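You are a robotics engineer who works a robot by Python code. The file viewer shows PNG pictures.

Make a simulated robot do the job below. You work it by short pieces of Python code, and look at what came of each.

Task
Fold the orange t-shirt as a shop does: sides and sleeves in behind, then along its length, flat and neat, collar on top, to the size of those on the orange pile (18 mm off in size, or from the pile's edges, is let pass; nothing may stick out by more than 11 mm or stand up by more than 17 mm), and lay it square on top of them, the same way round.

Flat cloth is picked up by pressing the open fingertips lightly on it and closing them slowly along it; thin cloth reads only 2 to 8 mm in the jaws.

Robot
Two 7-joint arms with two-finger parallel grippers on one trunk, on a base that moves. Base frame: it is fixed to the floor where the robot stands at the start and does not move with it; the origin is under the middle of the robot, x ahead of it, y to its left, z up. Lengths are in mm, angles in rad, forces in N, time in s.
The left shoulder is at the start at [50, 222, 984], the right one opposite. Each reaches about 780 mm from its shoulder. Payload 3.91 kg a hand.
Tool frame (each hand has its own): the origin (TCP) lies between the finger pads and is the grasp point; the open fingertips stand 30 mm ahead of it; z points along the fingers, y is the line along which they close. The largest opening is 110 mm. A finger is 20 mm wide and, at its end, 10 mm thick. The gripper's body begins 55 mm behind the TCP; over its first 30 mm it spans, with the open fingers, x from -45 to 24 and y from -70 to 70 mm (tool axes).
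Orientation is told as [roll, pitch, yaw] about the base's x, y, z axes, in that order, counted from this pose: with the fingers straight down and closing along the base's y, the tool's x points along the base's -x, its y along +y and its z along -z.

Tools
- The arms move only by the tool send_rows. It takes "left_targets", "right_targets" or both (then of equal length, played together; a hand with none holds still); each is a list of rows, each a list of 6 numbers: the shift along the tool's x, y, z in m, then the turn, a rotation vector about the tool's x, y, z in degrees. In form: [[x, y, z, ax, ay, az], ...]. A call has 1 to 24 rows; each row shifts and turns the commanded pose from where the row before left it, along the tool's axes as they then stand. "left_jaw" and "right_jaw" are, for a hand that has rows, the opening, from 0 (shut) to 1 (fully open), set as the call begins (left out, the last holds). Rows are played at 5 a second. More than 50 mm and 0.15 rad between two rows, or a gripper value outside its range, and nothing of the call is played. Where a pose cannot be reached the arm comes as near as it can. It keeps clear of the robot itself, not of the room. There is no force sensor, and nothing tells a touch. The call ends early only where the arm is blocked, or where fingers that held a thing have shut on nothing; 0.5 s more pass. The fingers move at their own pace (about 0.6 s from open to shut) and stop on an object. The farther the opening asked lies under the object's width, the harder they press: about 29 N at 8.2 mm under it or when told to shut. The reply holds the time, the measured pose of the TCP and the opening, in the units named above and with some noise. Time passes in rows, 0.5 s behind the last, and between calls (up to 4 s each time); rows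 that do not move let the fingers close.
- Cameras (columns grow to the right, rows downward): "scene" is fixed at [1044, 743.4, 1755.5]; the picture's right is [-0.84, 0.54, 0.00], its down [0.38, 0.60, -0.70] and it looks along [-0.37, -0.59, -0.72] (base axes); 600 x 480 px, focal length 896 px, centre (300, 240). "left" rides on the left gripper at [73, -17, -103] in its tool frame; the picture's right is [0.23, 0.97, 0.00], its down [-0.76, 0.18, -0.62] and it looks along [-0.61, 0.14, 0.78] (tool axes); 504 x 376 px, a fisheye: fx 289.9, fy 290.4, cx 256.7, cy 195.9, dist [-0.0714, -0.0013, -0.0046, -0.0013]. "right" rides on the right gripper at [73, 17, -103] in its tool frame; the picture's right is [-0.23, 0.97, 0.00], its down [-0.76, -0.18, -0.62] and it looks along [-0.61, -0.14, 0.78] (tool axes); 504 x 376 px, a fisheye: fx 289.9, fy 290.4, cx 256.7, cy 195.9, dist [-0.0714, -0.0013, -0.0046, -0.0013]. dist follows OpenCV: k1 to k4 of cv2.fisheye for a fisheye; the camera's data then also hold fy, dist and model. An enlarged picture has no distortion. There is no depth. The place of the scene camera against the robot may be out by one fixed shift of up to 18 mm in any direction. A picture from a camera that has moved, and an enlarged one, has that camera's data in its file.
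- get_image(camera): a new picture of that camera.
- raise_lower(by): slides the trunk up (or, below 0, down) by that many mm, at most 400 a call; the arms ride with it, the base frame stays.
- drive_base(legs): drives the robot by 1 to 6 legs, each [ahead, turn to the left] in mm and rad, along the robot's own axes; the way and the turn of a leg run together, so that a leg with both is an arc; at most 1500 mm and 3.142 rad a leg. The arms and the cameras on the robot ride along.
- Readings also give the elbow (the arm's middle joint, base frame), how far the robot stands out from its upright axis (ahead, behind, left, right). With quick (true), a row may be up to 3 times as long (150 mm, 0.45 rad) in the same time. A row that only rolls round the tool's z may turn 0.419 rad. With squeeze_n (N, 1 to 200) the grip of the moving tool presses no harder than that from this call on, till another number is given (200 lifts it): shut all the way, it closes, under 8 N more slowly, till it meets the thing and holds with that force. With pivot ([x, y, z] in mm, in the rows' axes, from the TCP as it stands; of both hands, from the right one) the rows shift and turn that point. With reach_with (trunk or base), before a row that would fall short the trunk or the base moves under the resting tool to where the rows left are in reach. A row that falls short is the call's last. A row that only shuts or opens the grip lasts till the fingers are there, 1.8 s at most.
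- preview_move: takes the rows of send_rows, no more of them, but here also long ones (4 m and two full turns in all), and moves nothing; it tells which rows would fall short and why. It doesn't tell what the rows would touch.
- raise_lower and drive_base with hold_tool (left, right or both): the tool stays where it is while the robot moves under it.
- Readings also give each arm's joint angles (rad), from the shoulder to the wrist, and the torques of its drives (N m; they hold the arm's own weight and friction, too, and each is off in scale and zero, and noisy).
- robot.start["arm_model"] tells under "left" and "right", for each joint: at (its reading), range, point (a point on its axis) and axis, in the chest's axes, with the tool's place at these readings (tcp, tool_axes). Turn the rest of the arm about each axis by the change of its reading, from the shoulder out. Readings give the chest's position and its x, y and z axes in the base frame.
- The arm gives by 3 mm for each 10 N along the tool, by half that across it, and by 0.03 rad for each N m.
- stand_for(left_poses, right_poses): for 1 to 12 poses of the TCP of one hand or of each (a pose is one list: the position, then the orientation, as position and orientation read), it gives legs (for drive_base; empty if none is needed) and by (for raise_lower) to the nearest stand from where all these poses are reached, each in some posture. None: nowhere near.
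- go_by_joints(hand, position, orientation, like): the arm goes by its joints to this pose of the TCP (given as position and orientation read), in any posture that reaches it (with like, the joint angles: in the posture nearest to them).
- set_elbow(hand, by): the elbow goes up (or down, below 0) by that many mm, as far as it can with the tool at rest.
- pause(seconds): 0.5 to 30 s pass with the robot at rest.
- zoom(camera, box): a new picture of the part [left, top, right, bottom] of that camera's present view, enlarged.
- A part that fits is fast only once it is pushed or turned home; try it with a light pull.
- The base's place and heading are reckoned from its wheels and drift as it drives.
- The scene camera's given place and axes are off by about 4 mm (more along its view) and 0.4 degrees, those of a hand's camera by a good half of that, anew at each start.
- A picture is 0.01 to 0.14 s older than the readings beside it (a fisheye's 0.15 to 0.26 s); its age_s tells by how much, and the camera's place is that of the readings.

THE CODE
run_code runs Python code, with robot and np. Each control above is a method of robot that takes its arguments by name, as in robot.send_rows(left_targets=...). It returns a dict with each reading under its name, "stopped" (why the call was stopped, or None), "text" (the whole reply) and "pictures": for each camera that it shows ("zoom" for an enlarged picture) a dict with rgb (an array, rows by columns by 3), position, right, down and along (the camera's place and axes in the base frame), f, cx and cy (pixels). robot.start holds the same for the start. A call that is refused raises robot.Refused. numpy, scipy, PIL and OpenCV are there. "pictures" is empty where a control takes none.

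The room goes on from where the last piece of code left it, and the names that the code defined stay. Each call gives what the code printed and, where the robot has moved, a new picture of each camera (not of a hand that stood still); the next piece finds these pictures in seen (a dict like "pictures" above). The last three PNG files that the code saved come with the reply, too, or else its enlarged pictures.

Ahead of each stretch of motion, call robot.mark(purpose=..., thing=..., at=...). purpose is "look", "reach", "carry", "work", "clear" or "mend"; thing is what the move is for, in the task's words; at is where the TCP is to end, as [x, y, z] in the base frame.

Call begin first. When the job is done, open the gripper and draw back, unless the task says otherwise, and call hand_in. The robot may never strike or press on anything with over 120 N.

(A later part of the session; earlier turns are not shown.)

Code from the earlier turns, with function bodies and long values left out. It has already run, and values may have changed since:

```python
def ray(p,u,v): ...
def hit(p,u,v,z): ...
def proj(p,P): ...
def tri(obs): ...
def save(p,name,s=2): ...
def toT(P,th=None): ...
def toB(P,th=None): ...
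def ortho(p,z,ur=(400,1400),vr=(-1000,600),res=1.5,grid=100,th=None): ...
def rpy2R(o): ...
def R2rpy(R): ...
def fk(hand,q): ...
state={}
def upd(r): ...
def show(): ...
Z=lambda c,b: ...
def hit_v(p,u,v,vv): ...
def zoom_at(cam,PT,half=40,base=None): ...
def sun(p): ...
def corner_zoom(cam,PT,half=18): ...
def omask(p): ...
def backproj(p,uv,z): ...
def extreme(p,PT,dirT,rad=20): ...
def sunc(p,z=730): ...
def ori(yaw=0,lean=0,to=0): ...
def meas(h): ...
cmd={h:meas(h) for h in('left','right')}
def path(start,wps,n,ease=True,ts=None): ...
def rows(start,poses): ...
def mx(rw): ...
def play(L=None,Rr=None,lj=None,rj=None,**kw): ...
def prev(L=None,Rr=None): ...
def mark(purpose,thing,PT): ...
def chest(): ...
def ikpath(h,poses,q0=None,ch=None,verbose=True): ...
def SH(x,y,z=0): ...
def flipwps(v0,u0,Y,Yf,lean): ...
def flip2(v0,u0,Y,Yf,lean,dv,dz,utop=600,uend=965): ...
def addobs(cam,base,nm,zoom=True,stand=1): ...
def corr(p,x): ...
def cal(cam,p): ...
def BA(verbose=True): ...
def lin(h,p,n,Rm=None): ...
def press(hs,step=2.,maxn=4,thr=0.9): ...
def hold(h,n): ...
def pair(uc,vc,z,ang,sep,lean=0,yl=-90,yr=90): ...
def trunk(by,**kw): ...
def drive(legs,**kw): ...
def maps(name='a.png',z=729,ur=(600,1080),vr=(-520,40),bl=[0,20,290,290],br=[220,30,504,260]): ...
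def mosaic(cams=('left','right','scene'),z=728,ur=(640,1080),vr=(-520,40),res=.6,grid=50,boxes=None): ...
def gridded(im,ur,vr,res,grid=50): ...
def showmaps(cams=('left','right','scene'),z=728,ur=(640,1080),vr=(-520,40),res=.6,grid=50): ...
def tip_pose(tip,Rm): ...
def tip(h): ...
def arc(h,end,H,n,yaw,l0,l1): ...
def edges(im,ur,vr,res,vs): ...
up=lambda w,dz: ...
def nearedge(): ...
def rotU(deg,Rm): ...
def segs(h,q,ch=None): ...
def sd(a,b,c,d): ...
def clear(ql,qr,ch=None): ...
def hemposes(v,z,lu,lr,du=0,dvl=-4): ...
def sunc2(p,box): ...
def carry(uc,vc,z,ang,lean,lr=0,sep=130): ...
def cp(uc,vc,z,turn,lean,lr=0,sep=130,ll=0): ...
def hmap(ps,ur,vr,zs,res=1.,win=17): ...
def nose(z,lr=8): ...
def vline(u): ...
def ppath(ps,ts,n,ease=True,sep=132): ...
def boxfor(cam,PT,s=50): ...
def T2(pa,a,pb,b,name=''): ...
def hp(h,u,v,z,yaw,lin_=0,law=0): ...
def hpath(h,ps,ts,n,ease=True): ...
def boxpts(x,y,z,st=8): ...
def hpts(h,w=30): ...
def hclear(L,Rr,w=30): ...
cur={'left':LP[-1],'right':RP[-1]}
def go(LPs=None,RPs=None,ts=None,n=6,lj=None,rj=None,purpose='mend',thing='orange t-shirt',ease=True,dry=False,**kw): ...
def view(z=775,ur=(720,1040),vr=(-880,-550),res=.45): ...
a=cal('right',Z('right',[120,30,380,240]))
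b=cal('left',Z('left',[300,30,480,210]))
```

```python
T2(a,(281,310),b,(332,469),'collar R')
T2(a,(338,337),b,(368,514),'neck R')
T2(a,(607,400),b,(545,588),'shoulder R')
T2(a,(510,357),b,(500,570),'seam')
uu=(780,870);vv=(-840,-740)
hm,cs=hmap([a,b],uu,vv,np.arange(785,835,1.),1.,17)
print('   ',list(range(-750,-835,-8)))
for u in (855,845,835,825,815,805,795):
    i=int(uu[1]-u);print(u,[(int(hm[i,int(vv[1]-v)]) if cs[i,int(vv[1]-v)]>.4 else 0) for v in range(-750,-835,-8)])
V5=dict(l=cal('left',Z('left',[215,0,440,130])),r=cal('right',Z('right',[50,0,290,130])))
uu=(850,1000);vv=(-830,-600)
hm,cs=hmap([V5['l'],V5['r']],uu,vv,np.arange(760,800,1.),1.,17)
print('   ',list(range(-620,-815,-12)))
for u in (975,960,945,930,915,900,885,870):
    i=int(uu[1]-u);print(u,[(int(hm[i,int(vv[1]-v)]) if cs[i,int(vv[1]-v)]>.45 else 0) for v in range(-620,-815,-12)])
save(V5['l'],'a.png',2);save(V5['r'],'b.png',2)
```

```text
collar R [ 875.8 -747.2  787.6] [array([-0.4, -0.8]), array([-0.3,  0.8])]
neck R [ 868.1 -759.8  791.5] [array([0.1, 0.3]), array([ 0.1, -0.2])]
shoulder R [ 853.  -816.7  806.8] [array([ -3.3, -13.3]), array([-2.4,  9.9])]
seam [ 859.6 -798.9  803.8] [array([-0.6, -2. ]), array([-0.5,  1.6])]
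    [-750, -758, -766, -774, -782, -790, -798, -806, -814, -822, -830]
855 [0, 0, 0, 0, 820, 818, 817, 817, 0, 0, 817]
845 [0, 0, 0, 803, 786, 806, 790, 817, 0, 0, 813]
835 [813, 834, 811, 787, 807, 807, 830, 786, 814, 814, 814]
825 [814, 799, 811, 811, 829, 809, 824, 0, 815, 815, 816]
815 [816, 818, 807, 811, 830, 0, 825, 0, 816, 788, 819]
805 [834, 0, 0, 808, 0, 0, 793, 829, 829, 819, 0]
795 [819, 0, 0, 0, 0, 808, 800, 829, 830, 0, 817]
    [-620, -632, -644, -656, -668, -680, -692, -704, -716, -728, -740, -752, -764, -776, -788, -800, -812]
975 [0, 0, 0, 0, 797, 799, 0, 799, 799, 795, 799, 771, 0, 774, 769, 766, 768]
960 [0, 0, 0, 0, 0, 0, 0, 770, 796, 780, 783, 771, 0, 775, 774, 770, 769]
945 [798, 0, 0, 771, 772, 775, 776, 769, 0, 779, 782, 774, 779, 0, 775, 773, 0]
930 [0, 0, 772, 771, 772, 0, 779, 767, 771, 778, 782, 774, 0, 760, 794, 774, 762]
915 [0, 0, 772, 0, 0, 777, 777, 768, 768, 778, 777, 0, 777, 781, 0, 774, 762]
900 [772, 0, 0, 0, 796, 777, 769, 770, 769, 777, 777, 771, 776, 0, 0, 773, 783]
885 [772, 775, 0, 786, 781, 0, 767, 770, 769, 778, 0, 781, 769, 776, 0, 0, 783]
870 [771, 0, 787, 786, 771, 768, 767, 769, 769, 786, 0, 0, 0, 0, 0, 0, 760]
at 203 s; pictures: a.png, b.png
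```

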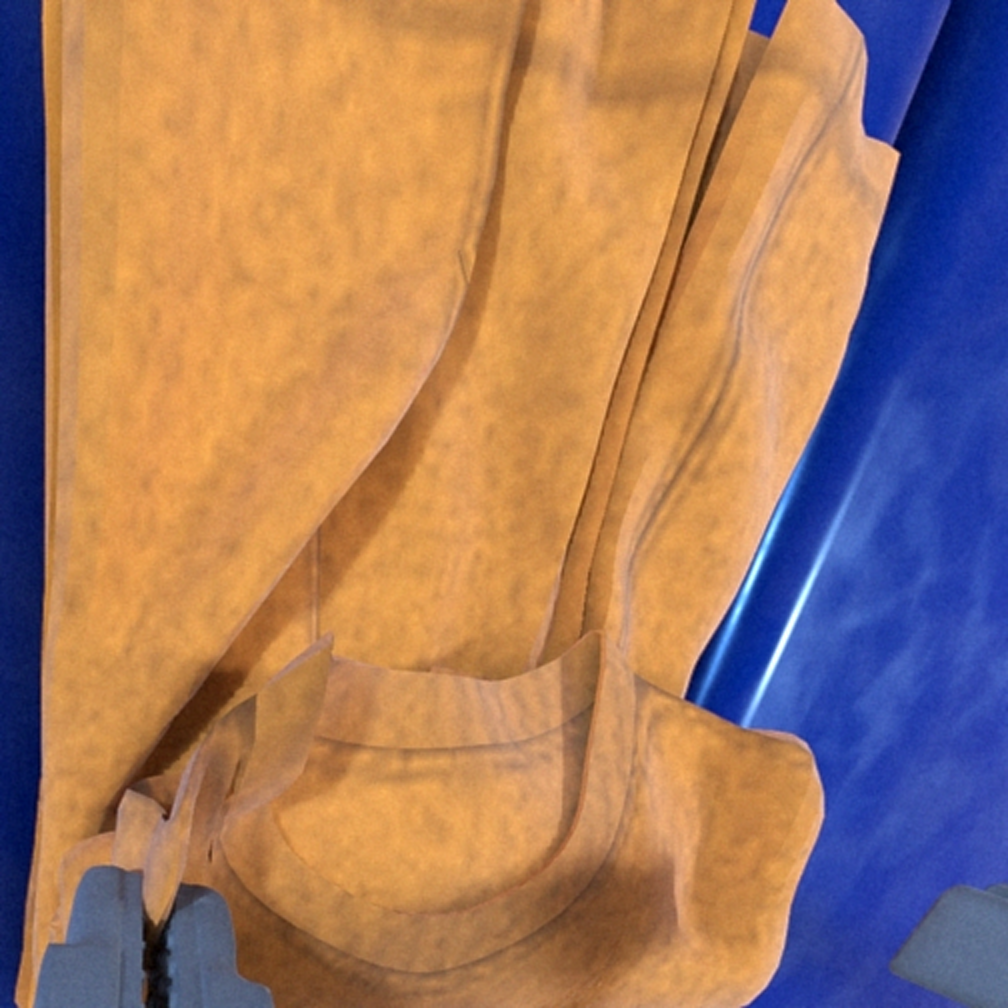

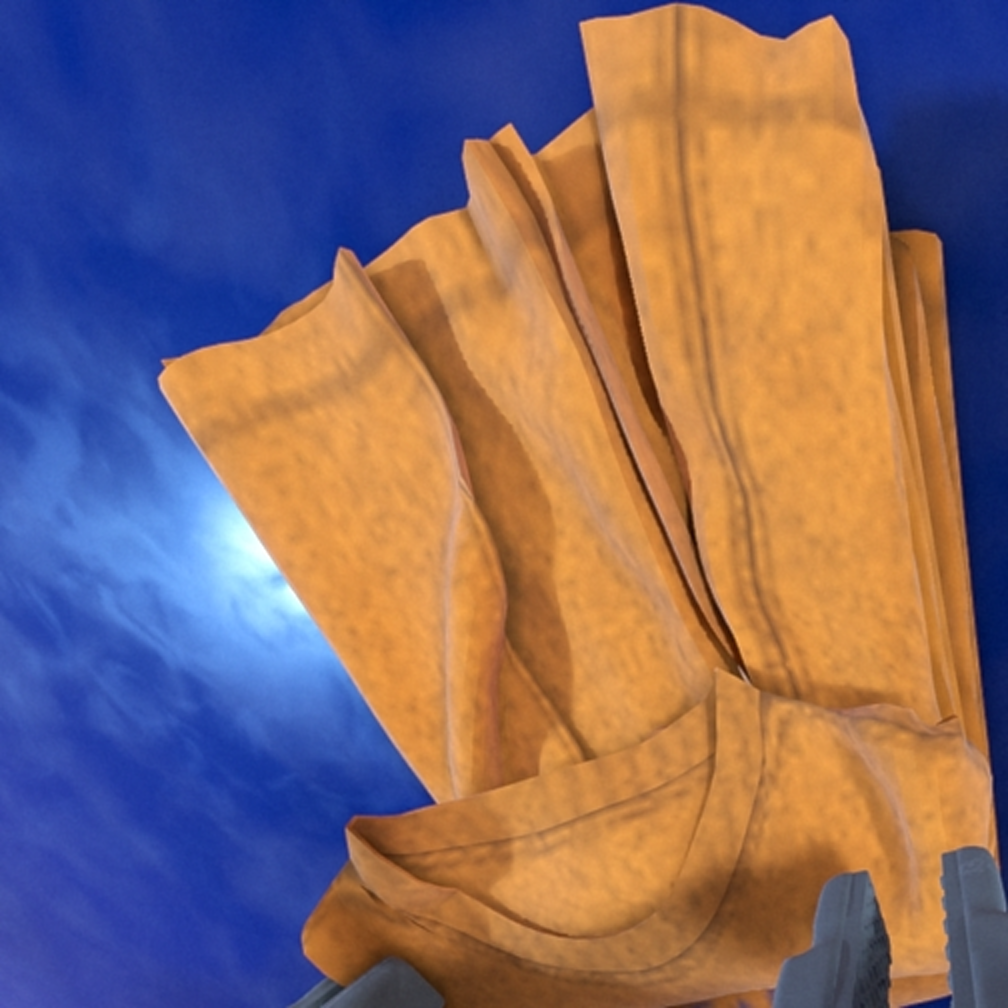

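```python
lp=[[800,-621,838,-181,24,17],[782,-619,854,-181,33,25],[776,-618,858,-181,38,30]]
rp_=[[862,-750,850,186,6,2],[866,-690,825,196,5,-3],[858,-682,790,198,5,-3]]
r=go(lp,rp_,[0,4,8,12],12,0,18,dry=True)
L=hpath('left',[cur['left']]+lp,[0,4,8,12],12);Rr=hpath('right',[cur['right']]+rp_,[0,4,8,12],12)
a_=ikpath('left',L[3::4]);b_=ikpath('right',Rr[3::4]);print([clear(x[0],y[0]) for x,y in zip(a_,b_)],hclear(L,Rr,18))
```

```text
left max step (np.float64(9.6), np.float64(0.075)) right max step (np.float64(26.2), np.float64(0.076)) hand clearance 22
every row is in reach
left [ 794. -610.  863.] e 0.0 [ 1.38  0.29 -1.45  1.89  1.15 -1.28 -1.64] elbow [ 722. -249. 1000.]
left [ 770. -602.  877.] e 0.0 [ 1.29  0.43 -1.44  2.13  0.9  -1.15 -1.58] elbow [ 704. -210.  981.]
left [ 764. -600.  878.] e 0.0 [ 1.25  0.48 -1.44  2.2   0.8  -1.08 -1.59] elbow [ 695. -196.  971.]
right [ 859. -762.  881.] e 0.0 [ 1.73  0.93 -1.73  1.77  1.7  -1.41 -2.37] elbow [ 647. -988. 1083.]
right [ 867. -691.  850.] e 0.0 [ 1.66  0.67 -1.74  1.62  1.73 -1.41 -2.48] elbow [ 697. -931. 1072.]
right [ 860. -685.  820.] e 0.0 [ 1.61  0.67 -1.77  1.64  1.68 -1.35 -2.47] elbow [ 699. -929. 1059.]
[[444, 263, 166], [444, 271, 133], [444, 281, 132]] [81 72 61 51 44 44 50 44 38 31 26 22]
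at 203 s; pictures: scene
```

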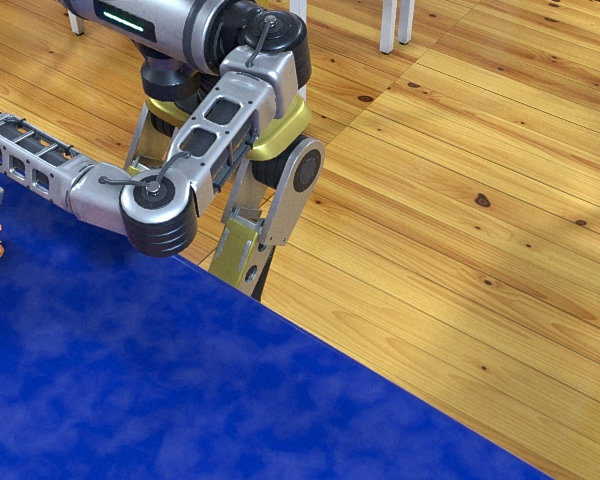

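```python
lp=[[798,-621,836,-181,24,17],[776,-618,847,-181,33,25],[768,-616,850,-181,38,30]]
rp_=[[862,-750,850,184,6,2],[868,-690,825,188,5,-3],[862,-683,792,188,5,-3]]
L=hpath('left',[cur['left']]+lp,[0,4,8,12],12);Rr=hpath('right',[cur['right']]+rp_,[0,4,8,12],12)
print(hclear(L,Rr,18),hclear(L[-1:]*2,[hp('right',855,-682,769,188,5,-3),hp('right',843,-708,775,184,5,-3)],18))
r=go(lp,rp_,[0,4,8,12],12,0,20,'mend','orange t-shirt: reach for the left hem flap beside its ridge')
view(772,(720,1020))
a=cal('right',Z('right',[150,40,370,240]));save(a,'a.png',1.6)
```

```text
[81 72 60 50 45 51 62 60 57 54 50 46] [31 32]
left max step (np.float64(10.2), np.float64(0.075)) right max step (np.float64(26.5), np.float64(0.047)) hand clearance 45
every row is in reach
left T [ 756.5 -597.8  871.6] err [ 0.3 -0.3  1.1] ang 0.27 w 4.0 tq [10.31, -0.28, 6.08, 2.6, -0.4, 0.52, 0.02]
right T [ 863.9 -686.1  822.7] err [ 0.4 -0.5  0.9] ang 0.25 w 20.1 tq [11.47, -0.3, 8.56, -0.47, 0.07, 0.0, 0.01]
at 206 s; pictures: scene, right, left, c.png, a.png
```

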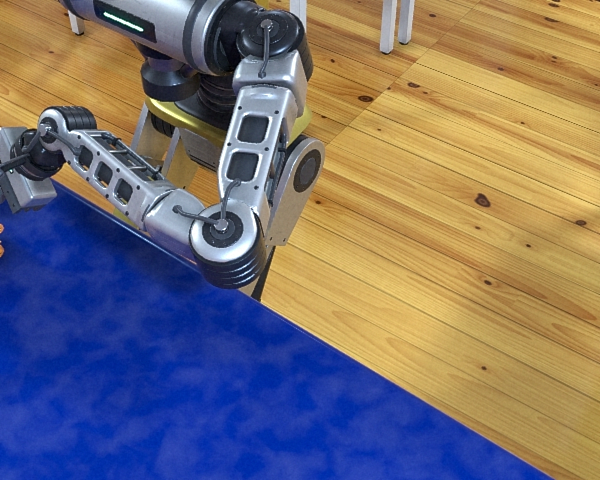

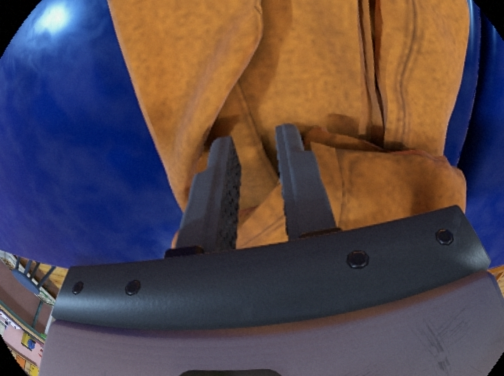

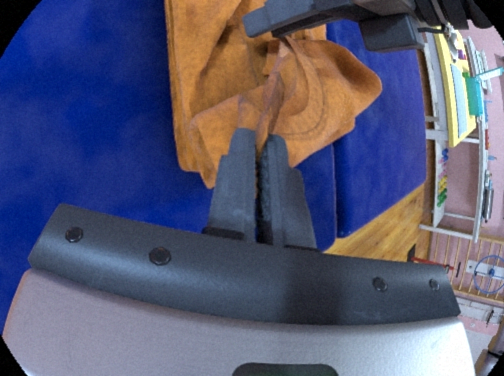

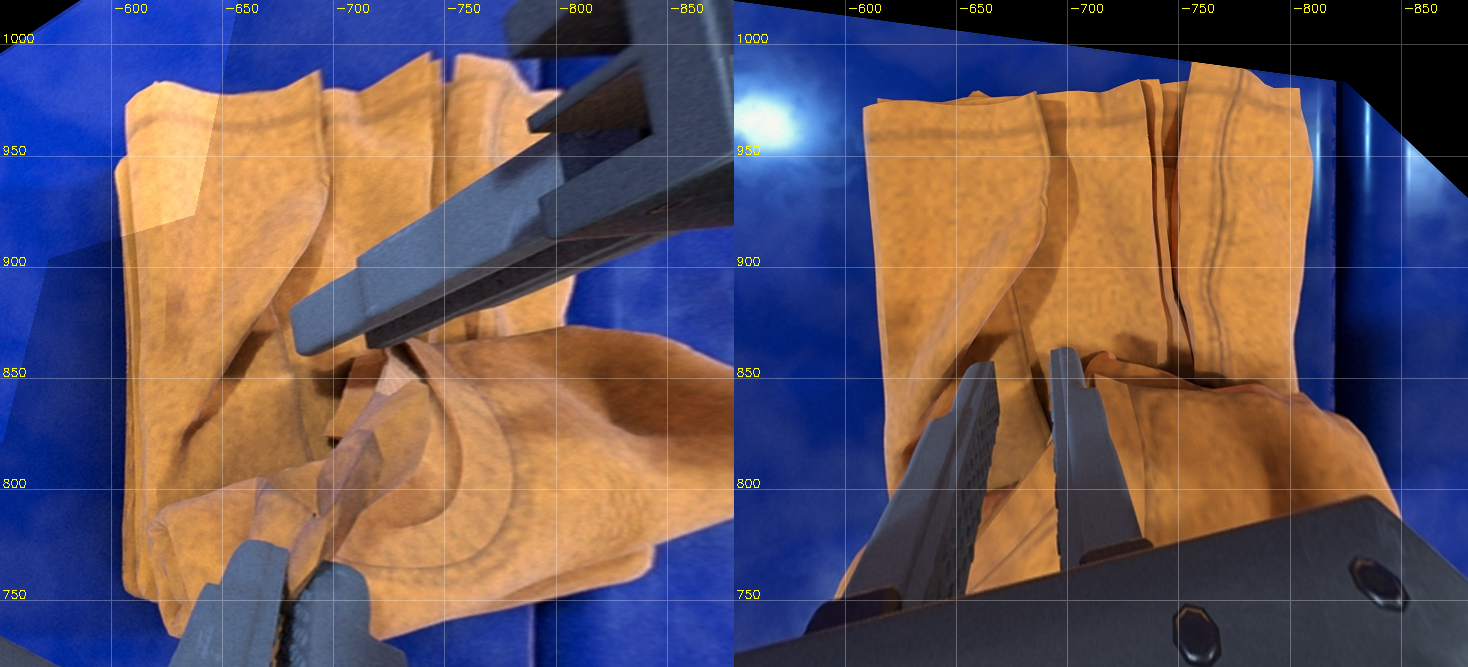

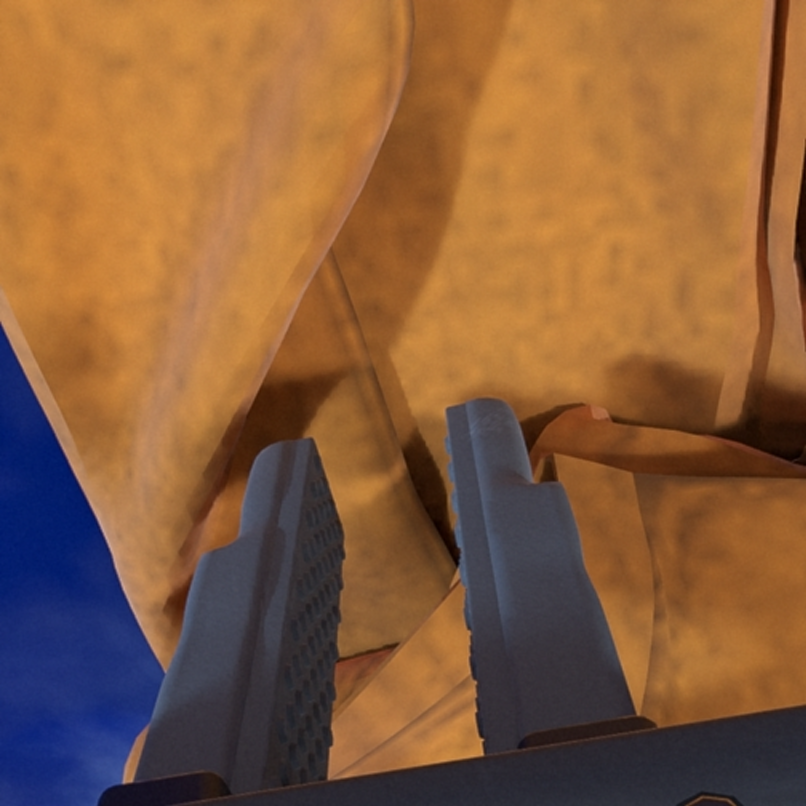

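```python
r=go(None,[[860,-679,769.3,190,3,-1]],None,4,None,20,'mend','orange t-shirt: pinch the left hem flap beside its ridge')
r=go(None,[[860,-679,769.0,190,3,-1]],None,4,None,0,'mend','orange t-shirt: pinch the left hem flap beside its ridge',squeeze_n=7)
if state['right_width']>1:
    r=go(None,[[858,-682,773,189,3,-1],[843,-699,774,185,3,-2]],[0,2,6],6,None,0,'mend','orange t-shirt: pull the ridge out of the left hem flap',squeeze_n=14)
view(772,(720,1020))
a=cal('right',Z('right',[100,0,370,240]));save(a,'a.png',1.6)
```

```text
right max step (np.float64(7.3), np.float64(0.019)) hand clearance 29
every row is in reach
right T [ 860.4 -680.4  799.8] err [-0.2  0.2  0.5] ang 0.34 w 20.1 tq [11.49, 0.56, 8.06, -0.36, -0.09, 0.14, 0.03]
right max step (np.float64(0.1), np.float64(0.0)) hand clearance 29
every row is in reach
right T [ 860.7 -680.9  800. ] err [ 0.2 -0.4  1. ] ang 0.38 w 1.7 tq [11.4, 0.07, 8.01, -0.66, -0.02, -0.04, -0.02]
right max step (np.float64(7.2), np.float64(0.022)) hand clearance 25
every row is in reach
right T [ 854.1 -689.   803.8] err [10.1 11.6 -0.1] ang 3.09 w 0.0 tq [11.76, -0.33, 8.3, -0.74, -0.03, 0.1, 0.0]
STOPPED stopped in row 4 (right hand): the held thing left the tool; the commanded pose is now the measured one clock: 210.2
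left_position: [916.8, -299.1, 871.6]
left_orientation: [0.658, 0.531, -2.801]
left_width: 4.0
left_joint angles: [1.25, 0.487, -1.473, 2.22, 0.764, -1.068, -1.553]
left_joint torques: [10.83, -0.37, 5.96, 2.21, -0.44, 0.43, 0.08]
left_elbow: [717.0, 58.0, 970.0]
right_position: [1039.8, -350.7, 803.8]
right_orientation: [-0.056, -0.01, -2.651]
right_width: 0.0
right_joint angles: [1.607, 0.674, -1.82, 1.691, 1.616, -1.306, -2.25]
right_joint torques: [11.76, -0.33, 8.3, -0.74, -0.03, 0.1, 0.0]
right_elbow: [977.0, -632.0, 1058.0]
right joints allow a turn about the tool's z of: [5.236, -0.698]
trunk travel left (down, up): [-296.0, 186.0]
robot x, y, heading: [556.0, -377.4, 0.376]
stands out: [560.0, 290.0, 400.0, 460.0]
chest position: [557.7, -376.2, 1054.2]
chest axes: [[0.9288, 0.3706, 0.0002], [-0.3706, 0.9288, 0.0003], [-0.0001, -0.0003, 1.0]]
stopped in row 4 (right hand): the held thing left the tool; the commanded pose is now the measured one
at 210 s; pictures: scene, right, c.png, a.png
```

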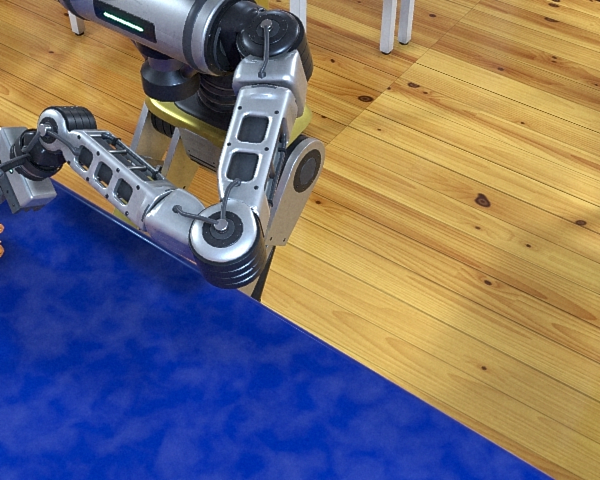

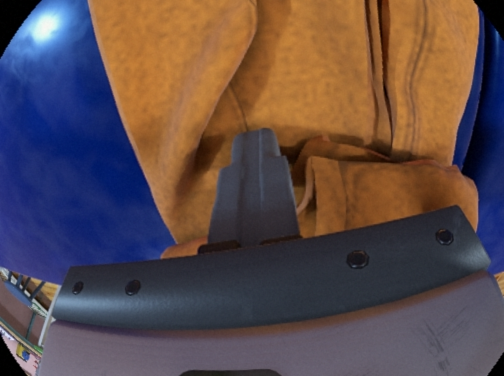

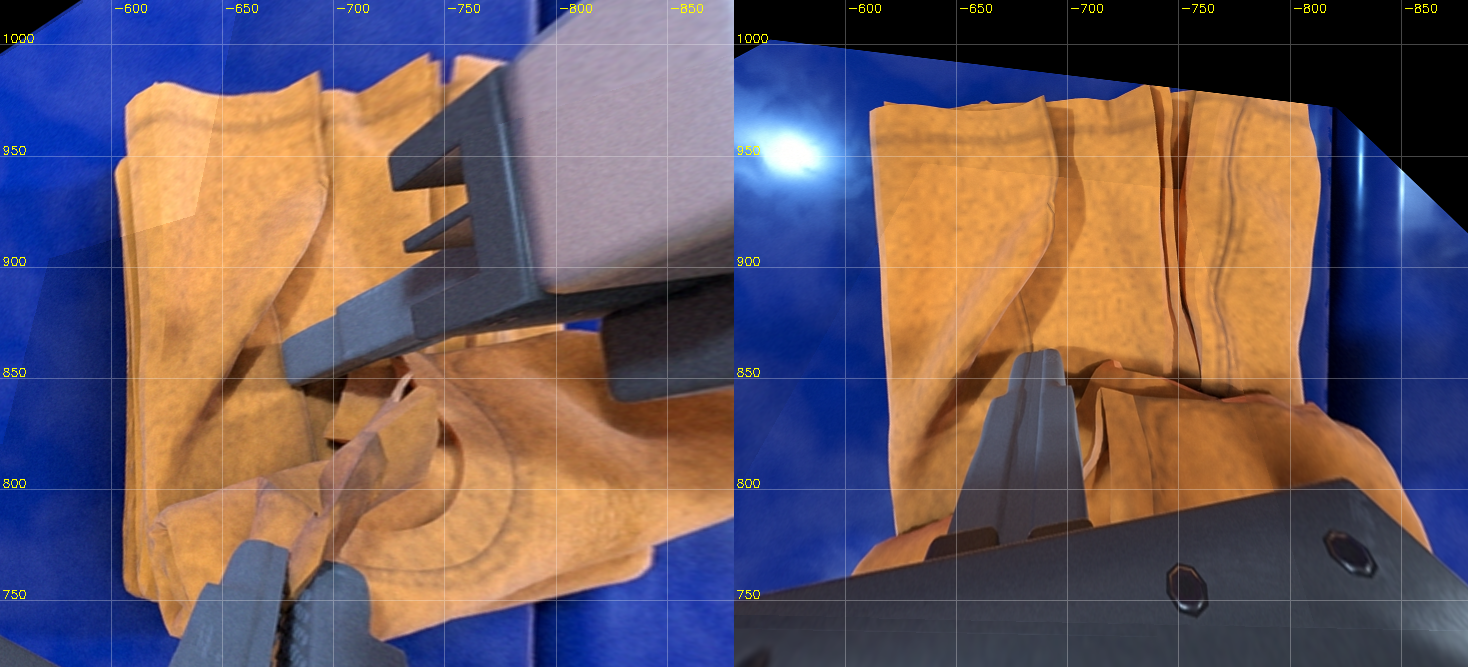

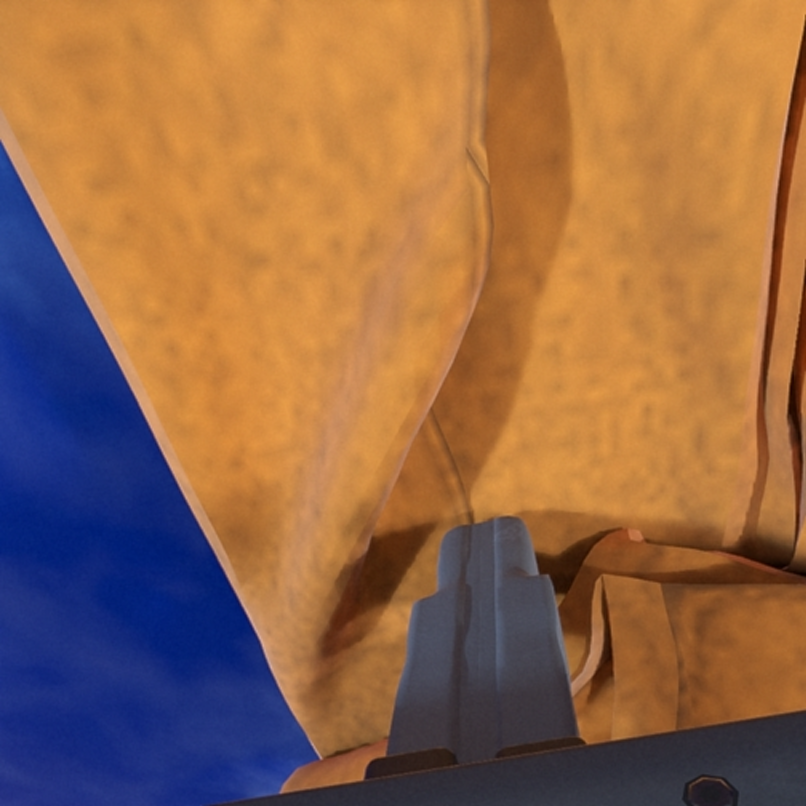

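```python
m=meas('right');cmd['right']=(np.array(m[0]),m[1]);t=m[0]+30*m[1][:,2];print(t)
cur['right']=[t[0],t[1],t[2],188,3,-1.5]
r=go(None,[[856,-672,775,188,2,0],[855,-667,768.6,188,1,0],[851,-672,768.2,188,1,0],[836,-692,768.2,186,1,0]],[0,2.5,4.5,6,10],10,None,0,'mend','orange t-shirt: stroke the ridge out of the left hem flap')
view(772,(720,1020))
a=cal('right',Z('right',[100,0,370,240]));save(a,'a.png',1.6)
```

```text
[ 853.58555907 -687.33882378  773.84852534]
right max step (np.float64(6.8), np.float64(0.013)) hand clearance 12
every row is in reach
right T [ 836.  -692.5  798.7] err [-0.   0.   0.5] ang 0.29 w 0.0 tq [11.15, 0.51, 7.38, -0.43, 0.1, -0.37, 0.03]
at 213 s; pictures: scene, right, c.png, a.png
```

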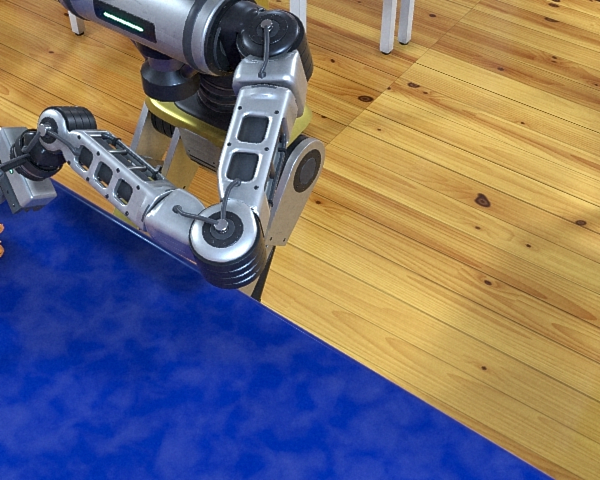

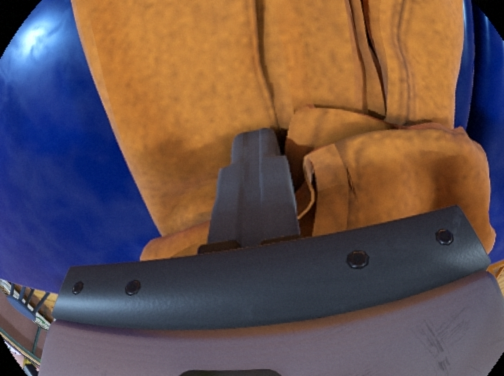

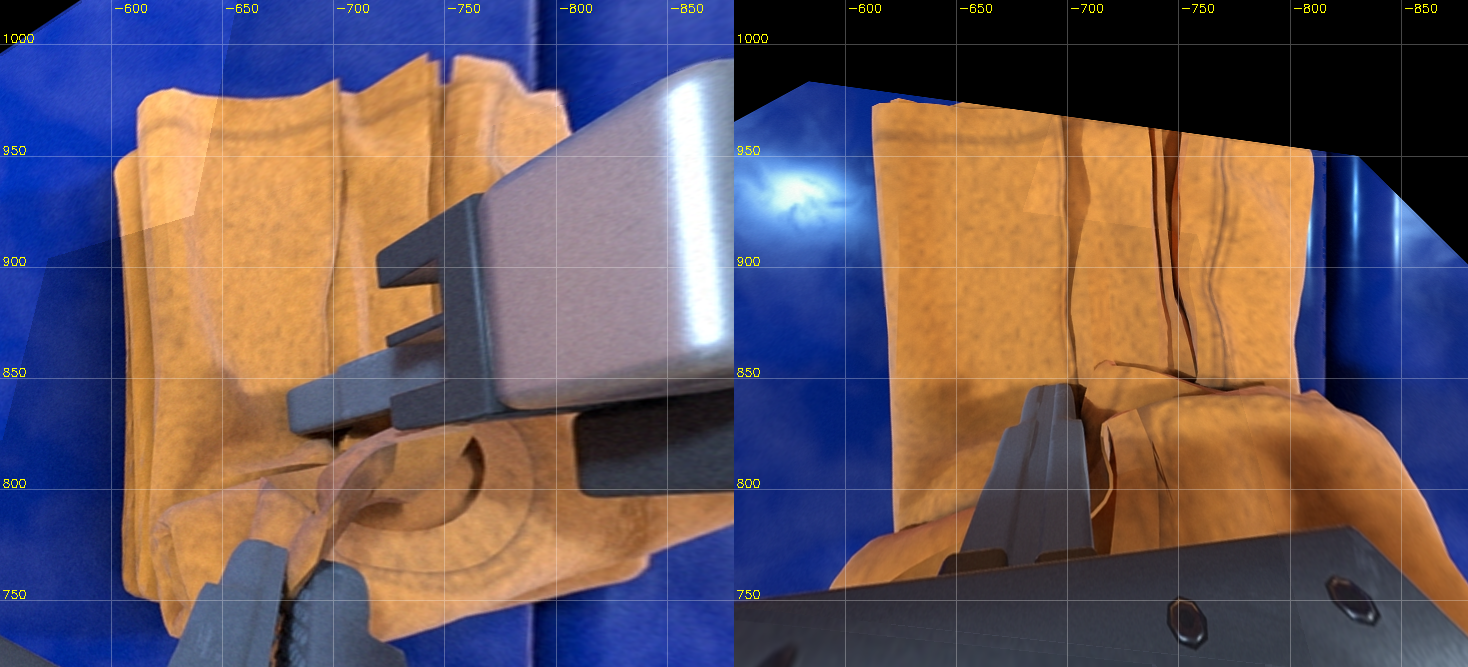

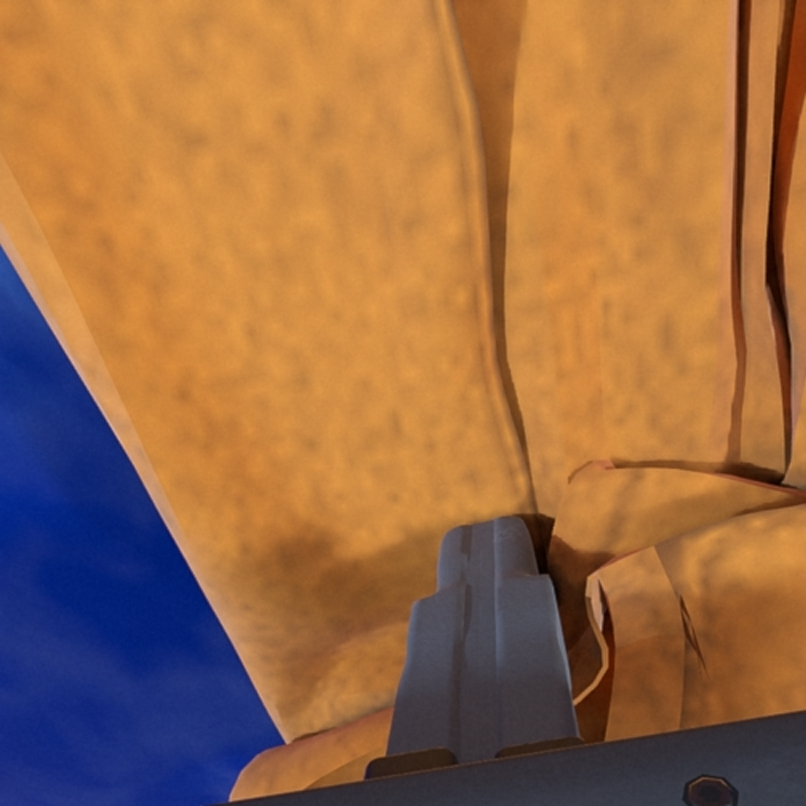

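```python
lp=[[768,-616,850,-181,38,30],[768,-616,850,-181,38,30],[785,-620,842,-181,28,20],[816,-623,828,-181,16,10]]
rp_=[[840,-692,785,186,1,0],[868,-712,830,184,4,0],[850,-780,862,181,7,4],[826,-808,858,180,8,6]]
r=go(lp,rp_,[0,2,6,10,14],14,0,0,'mend','orange t-shirt: return to the right shoulder')
view(805,(720,1020))
a=cal('right',Z('right',[120,30,380,240]));b=cal('left',Z('left',[300,30,480,210]));save(a,'a.png',2);save(b,'b.png',2)
```

```text
left max step (np.float64(9.5), np.float64(0.103)) right max step (np.float64(31.4), np.float64(0.039)) hand clearance 12
every row is in reach
left T [ 811.6 -614.9  857.5] err [ 0.6 -0.1  1.1] ang 0.38 w 4.0 tq [13.1, -0.82, 6.21, 1.63, -0.09, 0.29, 0.09]
right T [ 823.3 -812.   888.1] err [0.4 0.2 0.6] ang 0.11 w 0.0 tq [8.37, -2.04, 8.25, -1.03, 0.08, 0.13, -0.01]
at 216 s; pictures: scene, right, left, c.png, a.png, b.png
```

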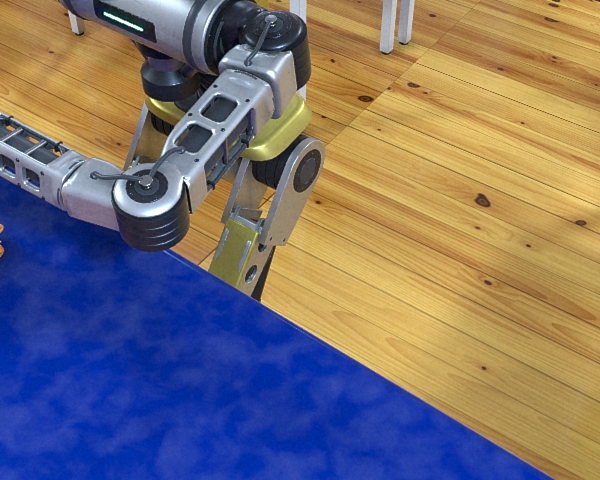

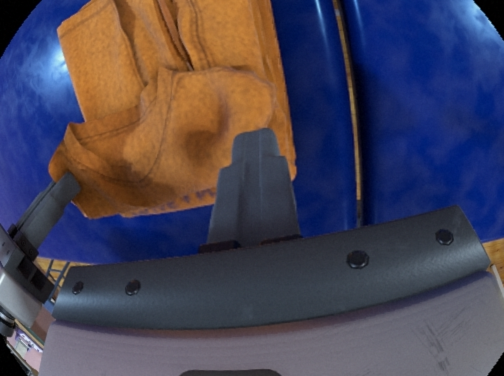

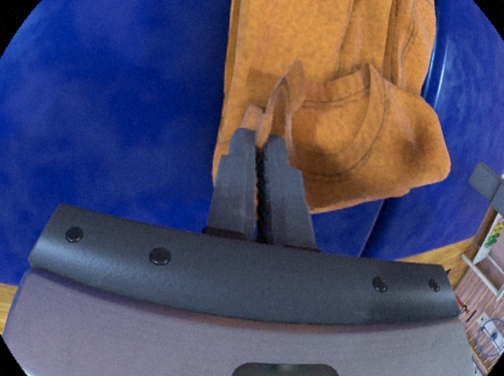

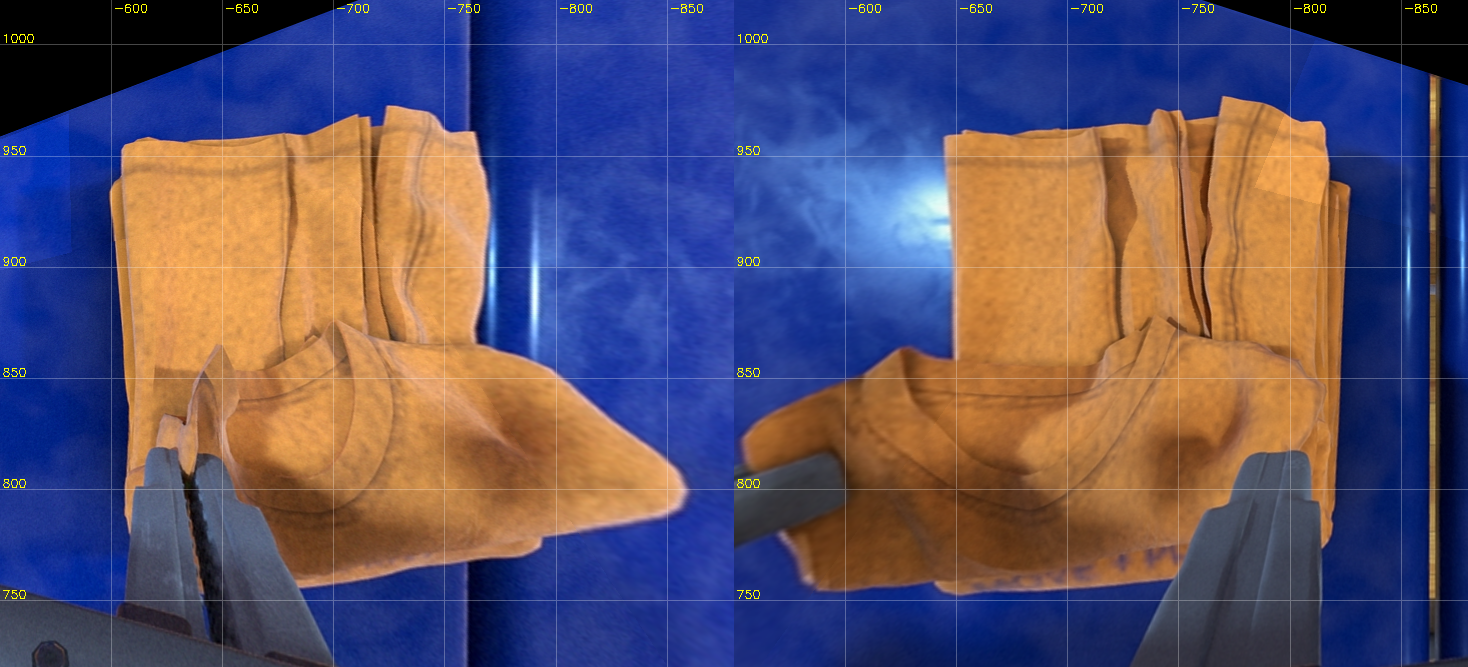

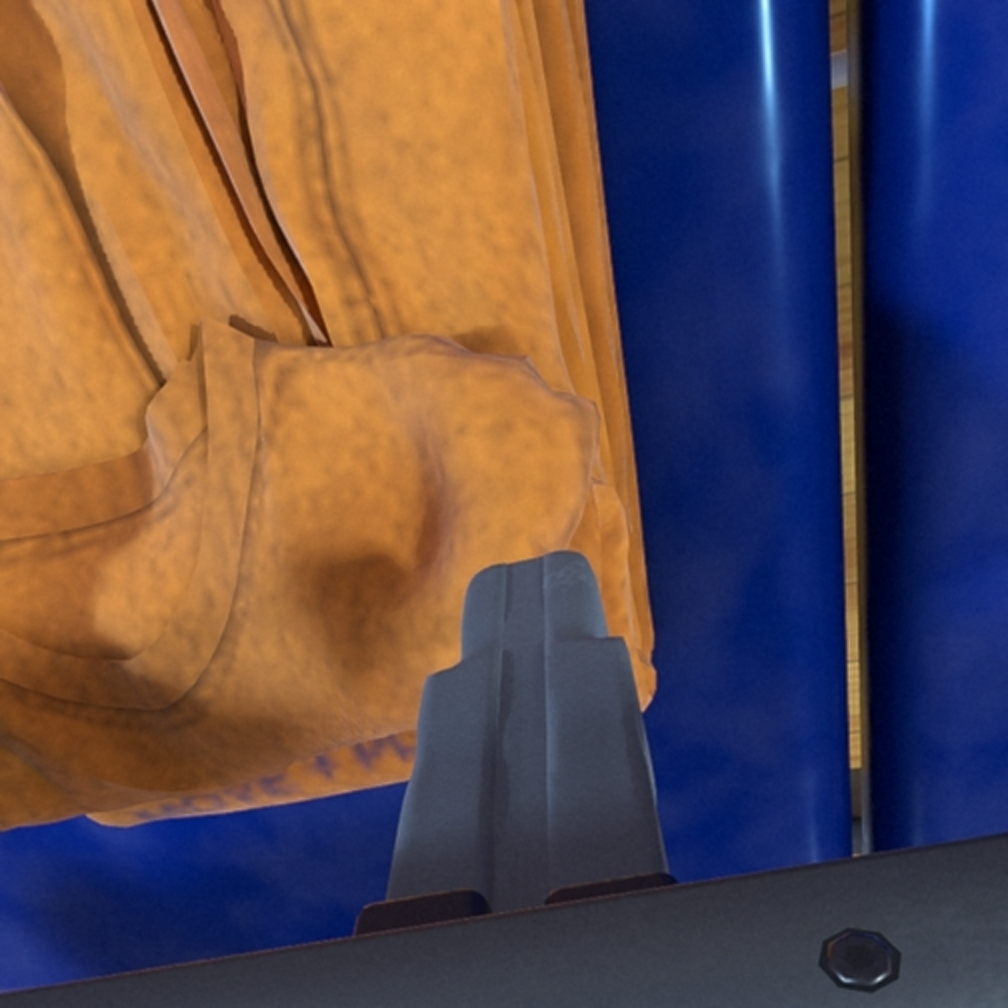

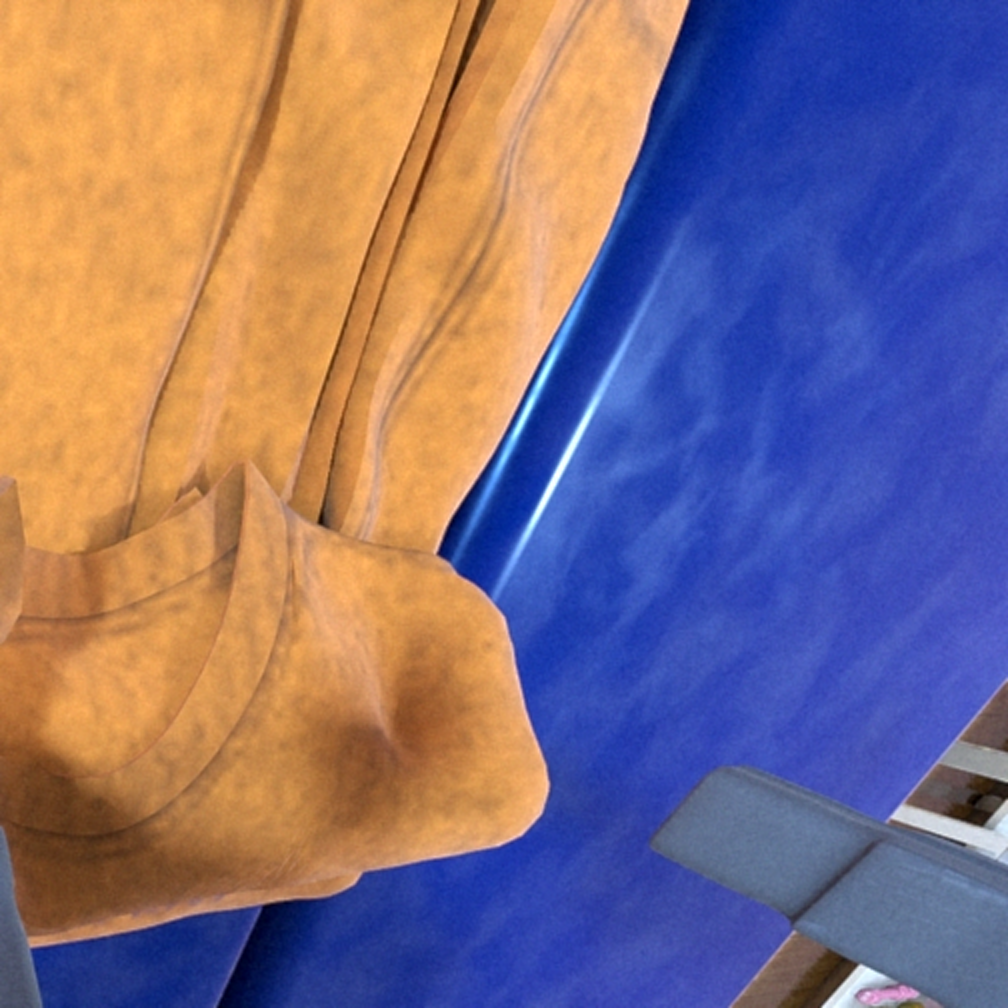

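```python
T2(a,(203,320),b,(246,460),'collar R')
T2(a,(255,341),b,(288,505),'neck R')
T2(a,(440,337),b,(438,555),'seam')
T2(a,(418,575),b,(392,745),'dimple')
uu=(780,880);vv=(-830,-720)
hm,cs=hmap([a,b],uu,vv,np.arange(778,845,1.),1.,21)
print('   ',list(range(-740,-825,-8)))
for u in (865,855,845,835,825,815,805,795):
    i=int(uu[1]-u);print(u,[(int(hm[i,int(vv[1]-v)]) if cs[i,int(vv[1]-v)]>.4 else 0) for v in range(-740,-825,-8)])
for v in (-790,-800,-810):
    o=toT(np.array(b['position']));out=[]
    for px in [(452,565),(505,615),(522,700),(549,785),(510,842)]:
        q=backproj(b,[[px[0]/2,px[1]/2]],800)[0];out.append((o+(q-o)*(v-o[1])/(q[1]-o[1])).round(0).tolist())
    print(v,out)
for z in (795,810,825): print(z,backproj(a,np.array([(525,357),(597,403),(590,490),(565,545)])/2,z).round(0).tolist())
```

```text
collar R [ 877.4 -724.   777.3] [array([-0.3, -0.8]), array([-0.2,  0.8])]
neck R [ 870.3 -737.3  781.8] [array([0.3, 0.5]), array([ 0.1, -0.5])]
seam [ 864.4 -783.5  790.4] [array([-0.6, -2.4]), array([-0.7,  1.9])]
dimple [ 819.8 -771.2  812.2] [array([-0.1, -1. ]), array([-0.1,  0.8])]
    [-740, -748, -756, -764, -772, -780, -788, -796, -804, -812, -820]
865 [781, 781, 781, 782, 807, 799, 799, 801, 0, 0, 785]
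855 [0, 0, 785, 783, 787, 800, 800, 801, 0, 0, 819]
845 [0, 0, 0, 0, 801, 801, 801, 802, 0, 0, 0]
835 [0, 0, 808, 809, 809, 0, 0, 0, 0, 0, 829]
825 [0, 813, 808, 810, 0, 0, 0, 0, 0, 0, 0]
815 [816, 816, 808, 811, 0, 0, 0, 0, 0, 0, 844]
805 [821, 822, 822, 0, 0, 844, 844, 844, 0, 0, 824]
795 [0, 822, 825, 0, 0, 0, 843, 787, 0, 840, 840]
-790 [[864.0, -790.0, 790.0], [855.0, -790.0, 810.0], [838.0, -790.0, 825.0], [822.0, -790.0, 841.0], [806.0, -790.0, 840.0]]
-800 [[864.0, -800.0, 783.0], [854.0, -800.0, 804.0], [836.0, -800.0, 819.0], [820.0, -800.0, 835.0], [803.0, -800.0, 834.0]]
-810 [[863.0, -810.0, 775.0], [854.0, -810.0, 797.0], [835.0, -810.0, 812.0], [818.0, -810.0, 830.0], [800.0, -810.0, 829.0]]
795 [[857.0, -802.0, 795.0], [845.0, -815.0, 795.0], [827.0, -810.0, 795.0], [815.0, -802.0, 795.0]]
810 [[859.0, -805.0, 810.0], [848.0, -817.0, 810.0], [831.0, -813.0, 810.0], [820.0, -805.0, 810.0]]
825 [[860.0, -808.0, 825.0], [850.0, -819.0, 825.0], [835.0, -815.0, 825.0], [825.0, -808.0, 825.0]]
at 216 s; pictures: none, as the robot has not moved
```

```python
r=go(None,[[846,-801,835,180,8,-12],[836,-799,802,180,7,-18]],[0,4,7],7,None,48,'mend','orange t-shirt: pinch the right shoulder again')
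a=cal('right',Z('right',[130,40,370,240]));b=cal('left',Z('left',[330,30,490,190]));save(np.hstack([a['rgb'],b['rgb']]),'a.png',1.45)
```

```text
right max step (np.float64(12.5), np.float64(0.096)) hand clearance 75
every row is in reach
right T [ 844.7 -802.8  830.1] err [-0.5 -0.1 -0.2] ang 0.17 w 47.9 tq [11.11, 0.2, 8.31, -0.15, 0.36, -0.16, -0.04]
at 218 s; pictures: scene, right, a.png
```

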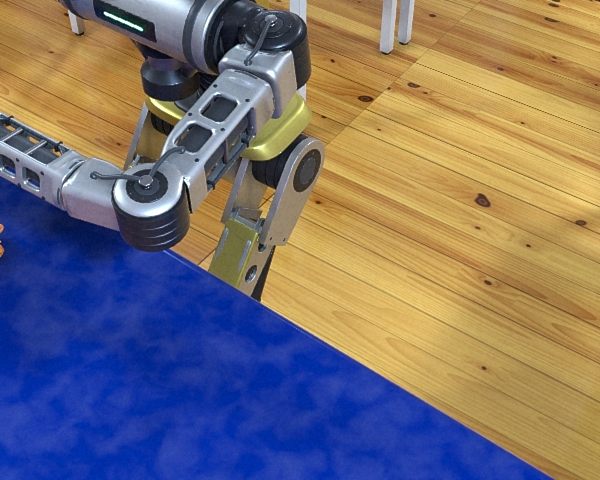

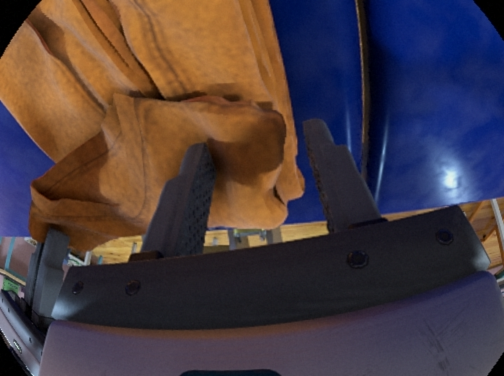

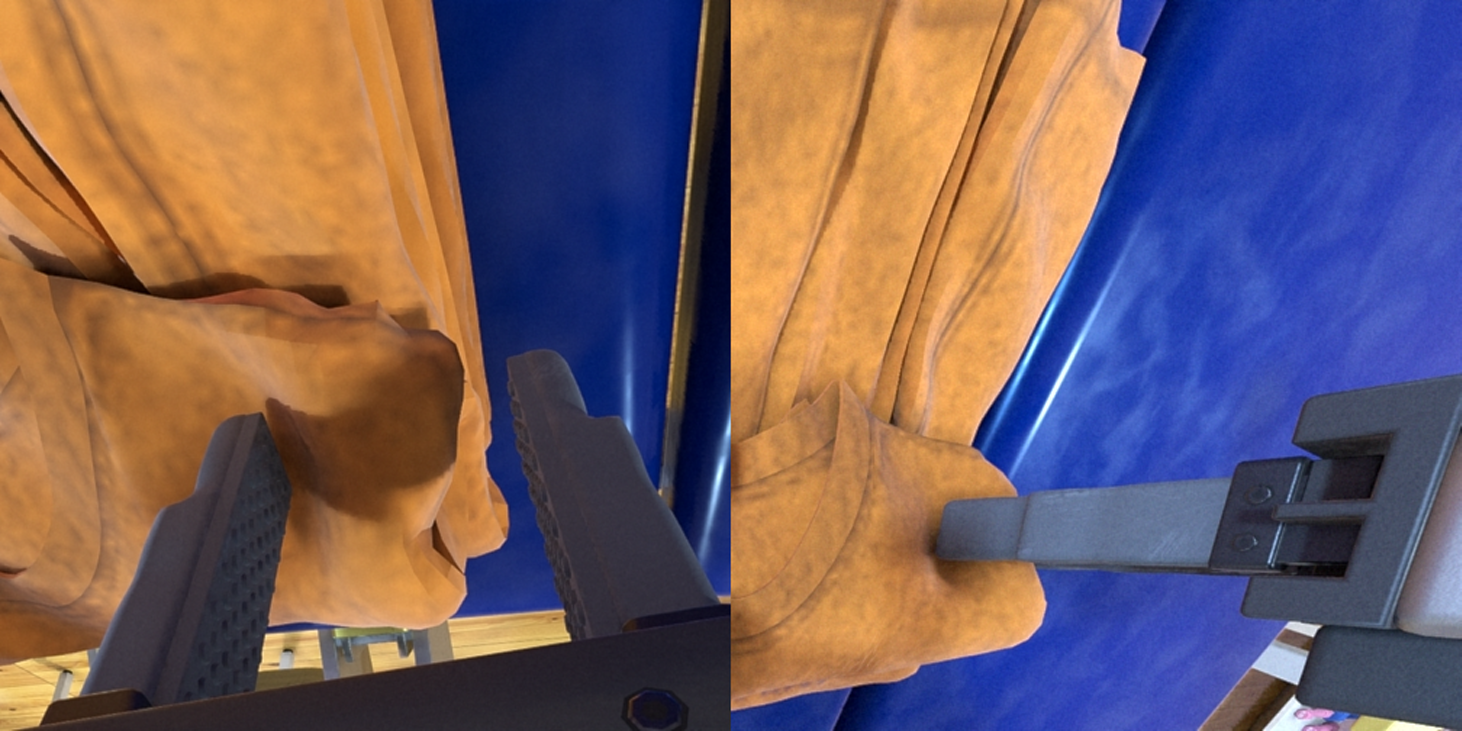

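```python
r=go(None,[[835.5,-799,800,180,7,-18]],None,7,None,0,'mend','orange t-shirt: pinch the right shoulder again',squeeze_n=7)
a=cal('right',Z('right',[130,40,370,240]));b=cal('left',Z('left',[330,30,490,190]));save(np.hstack([a['rgb'],b['rgb']]),'a.png',1.45)
```

```text
right max step (np.float64(0.4), np.float64(0.0)) hand clearance 76
every row is in reach
right T [ 844.7 -802.6  828.4] err [-0.   0.   0.1] ang 0.2 w 5.3 tq [10.88, -0.8, 7.87, -0.93, 0.21, -0.16, -0.06]
at 222 s; pictures: scene, right, a.png
```

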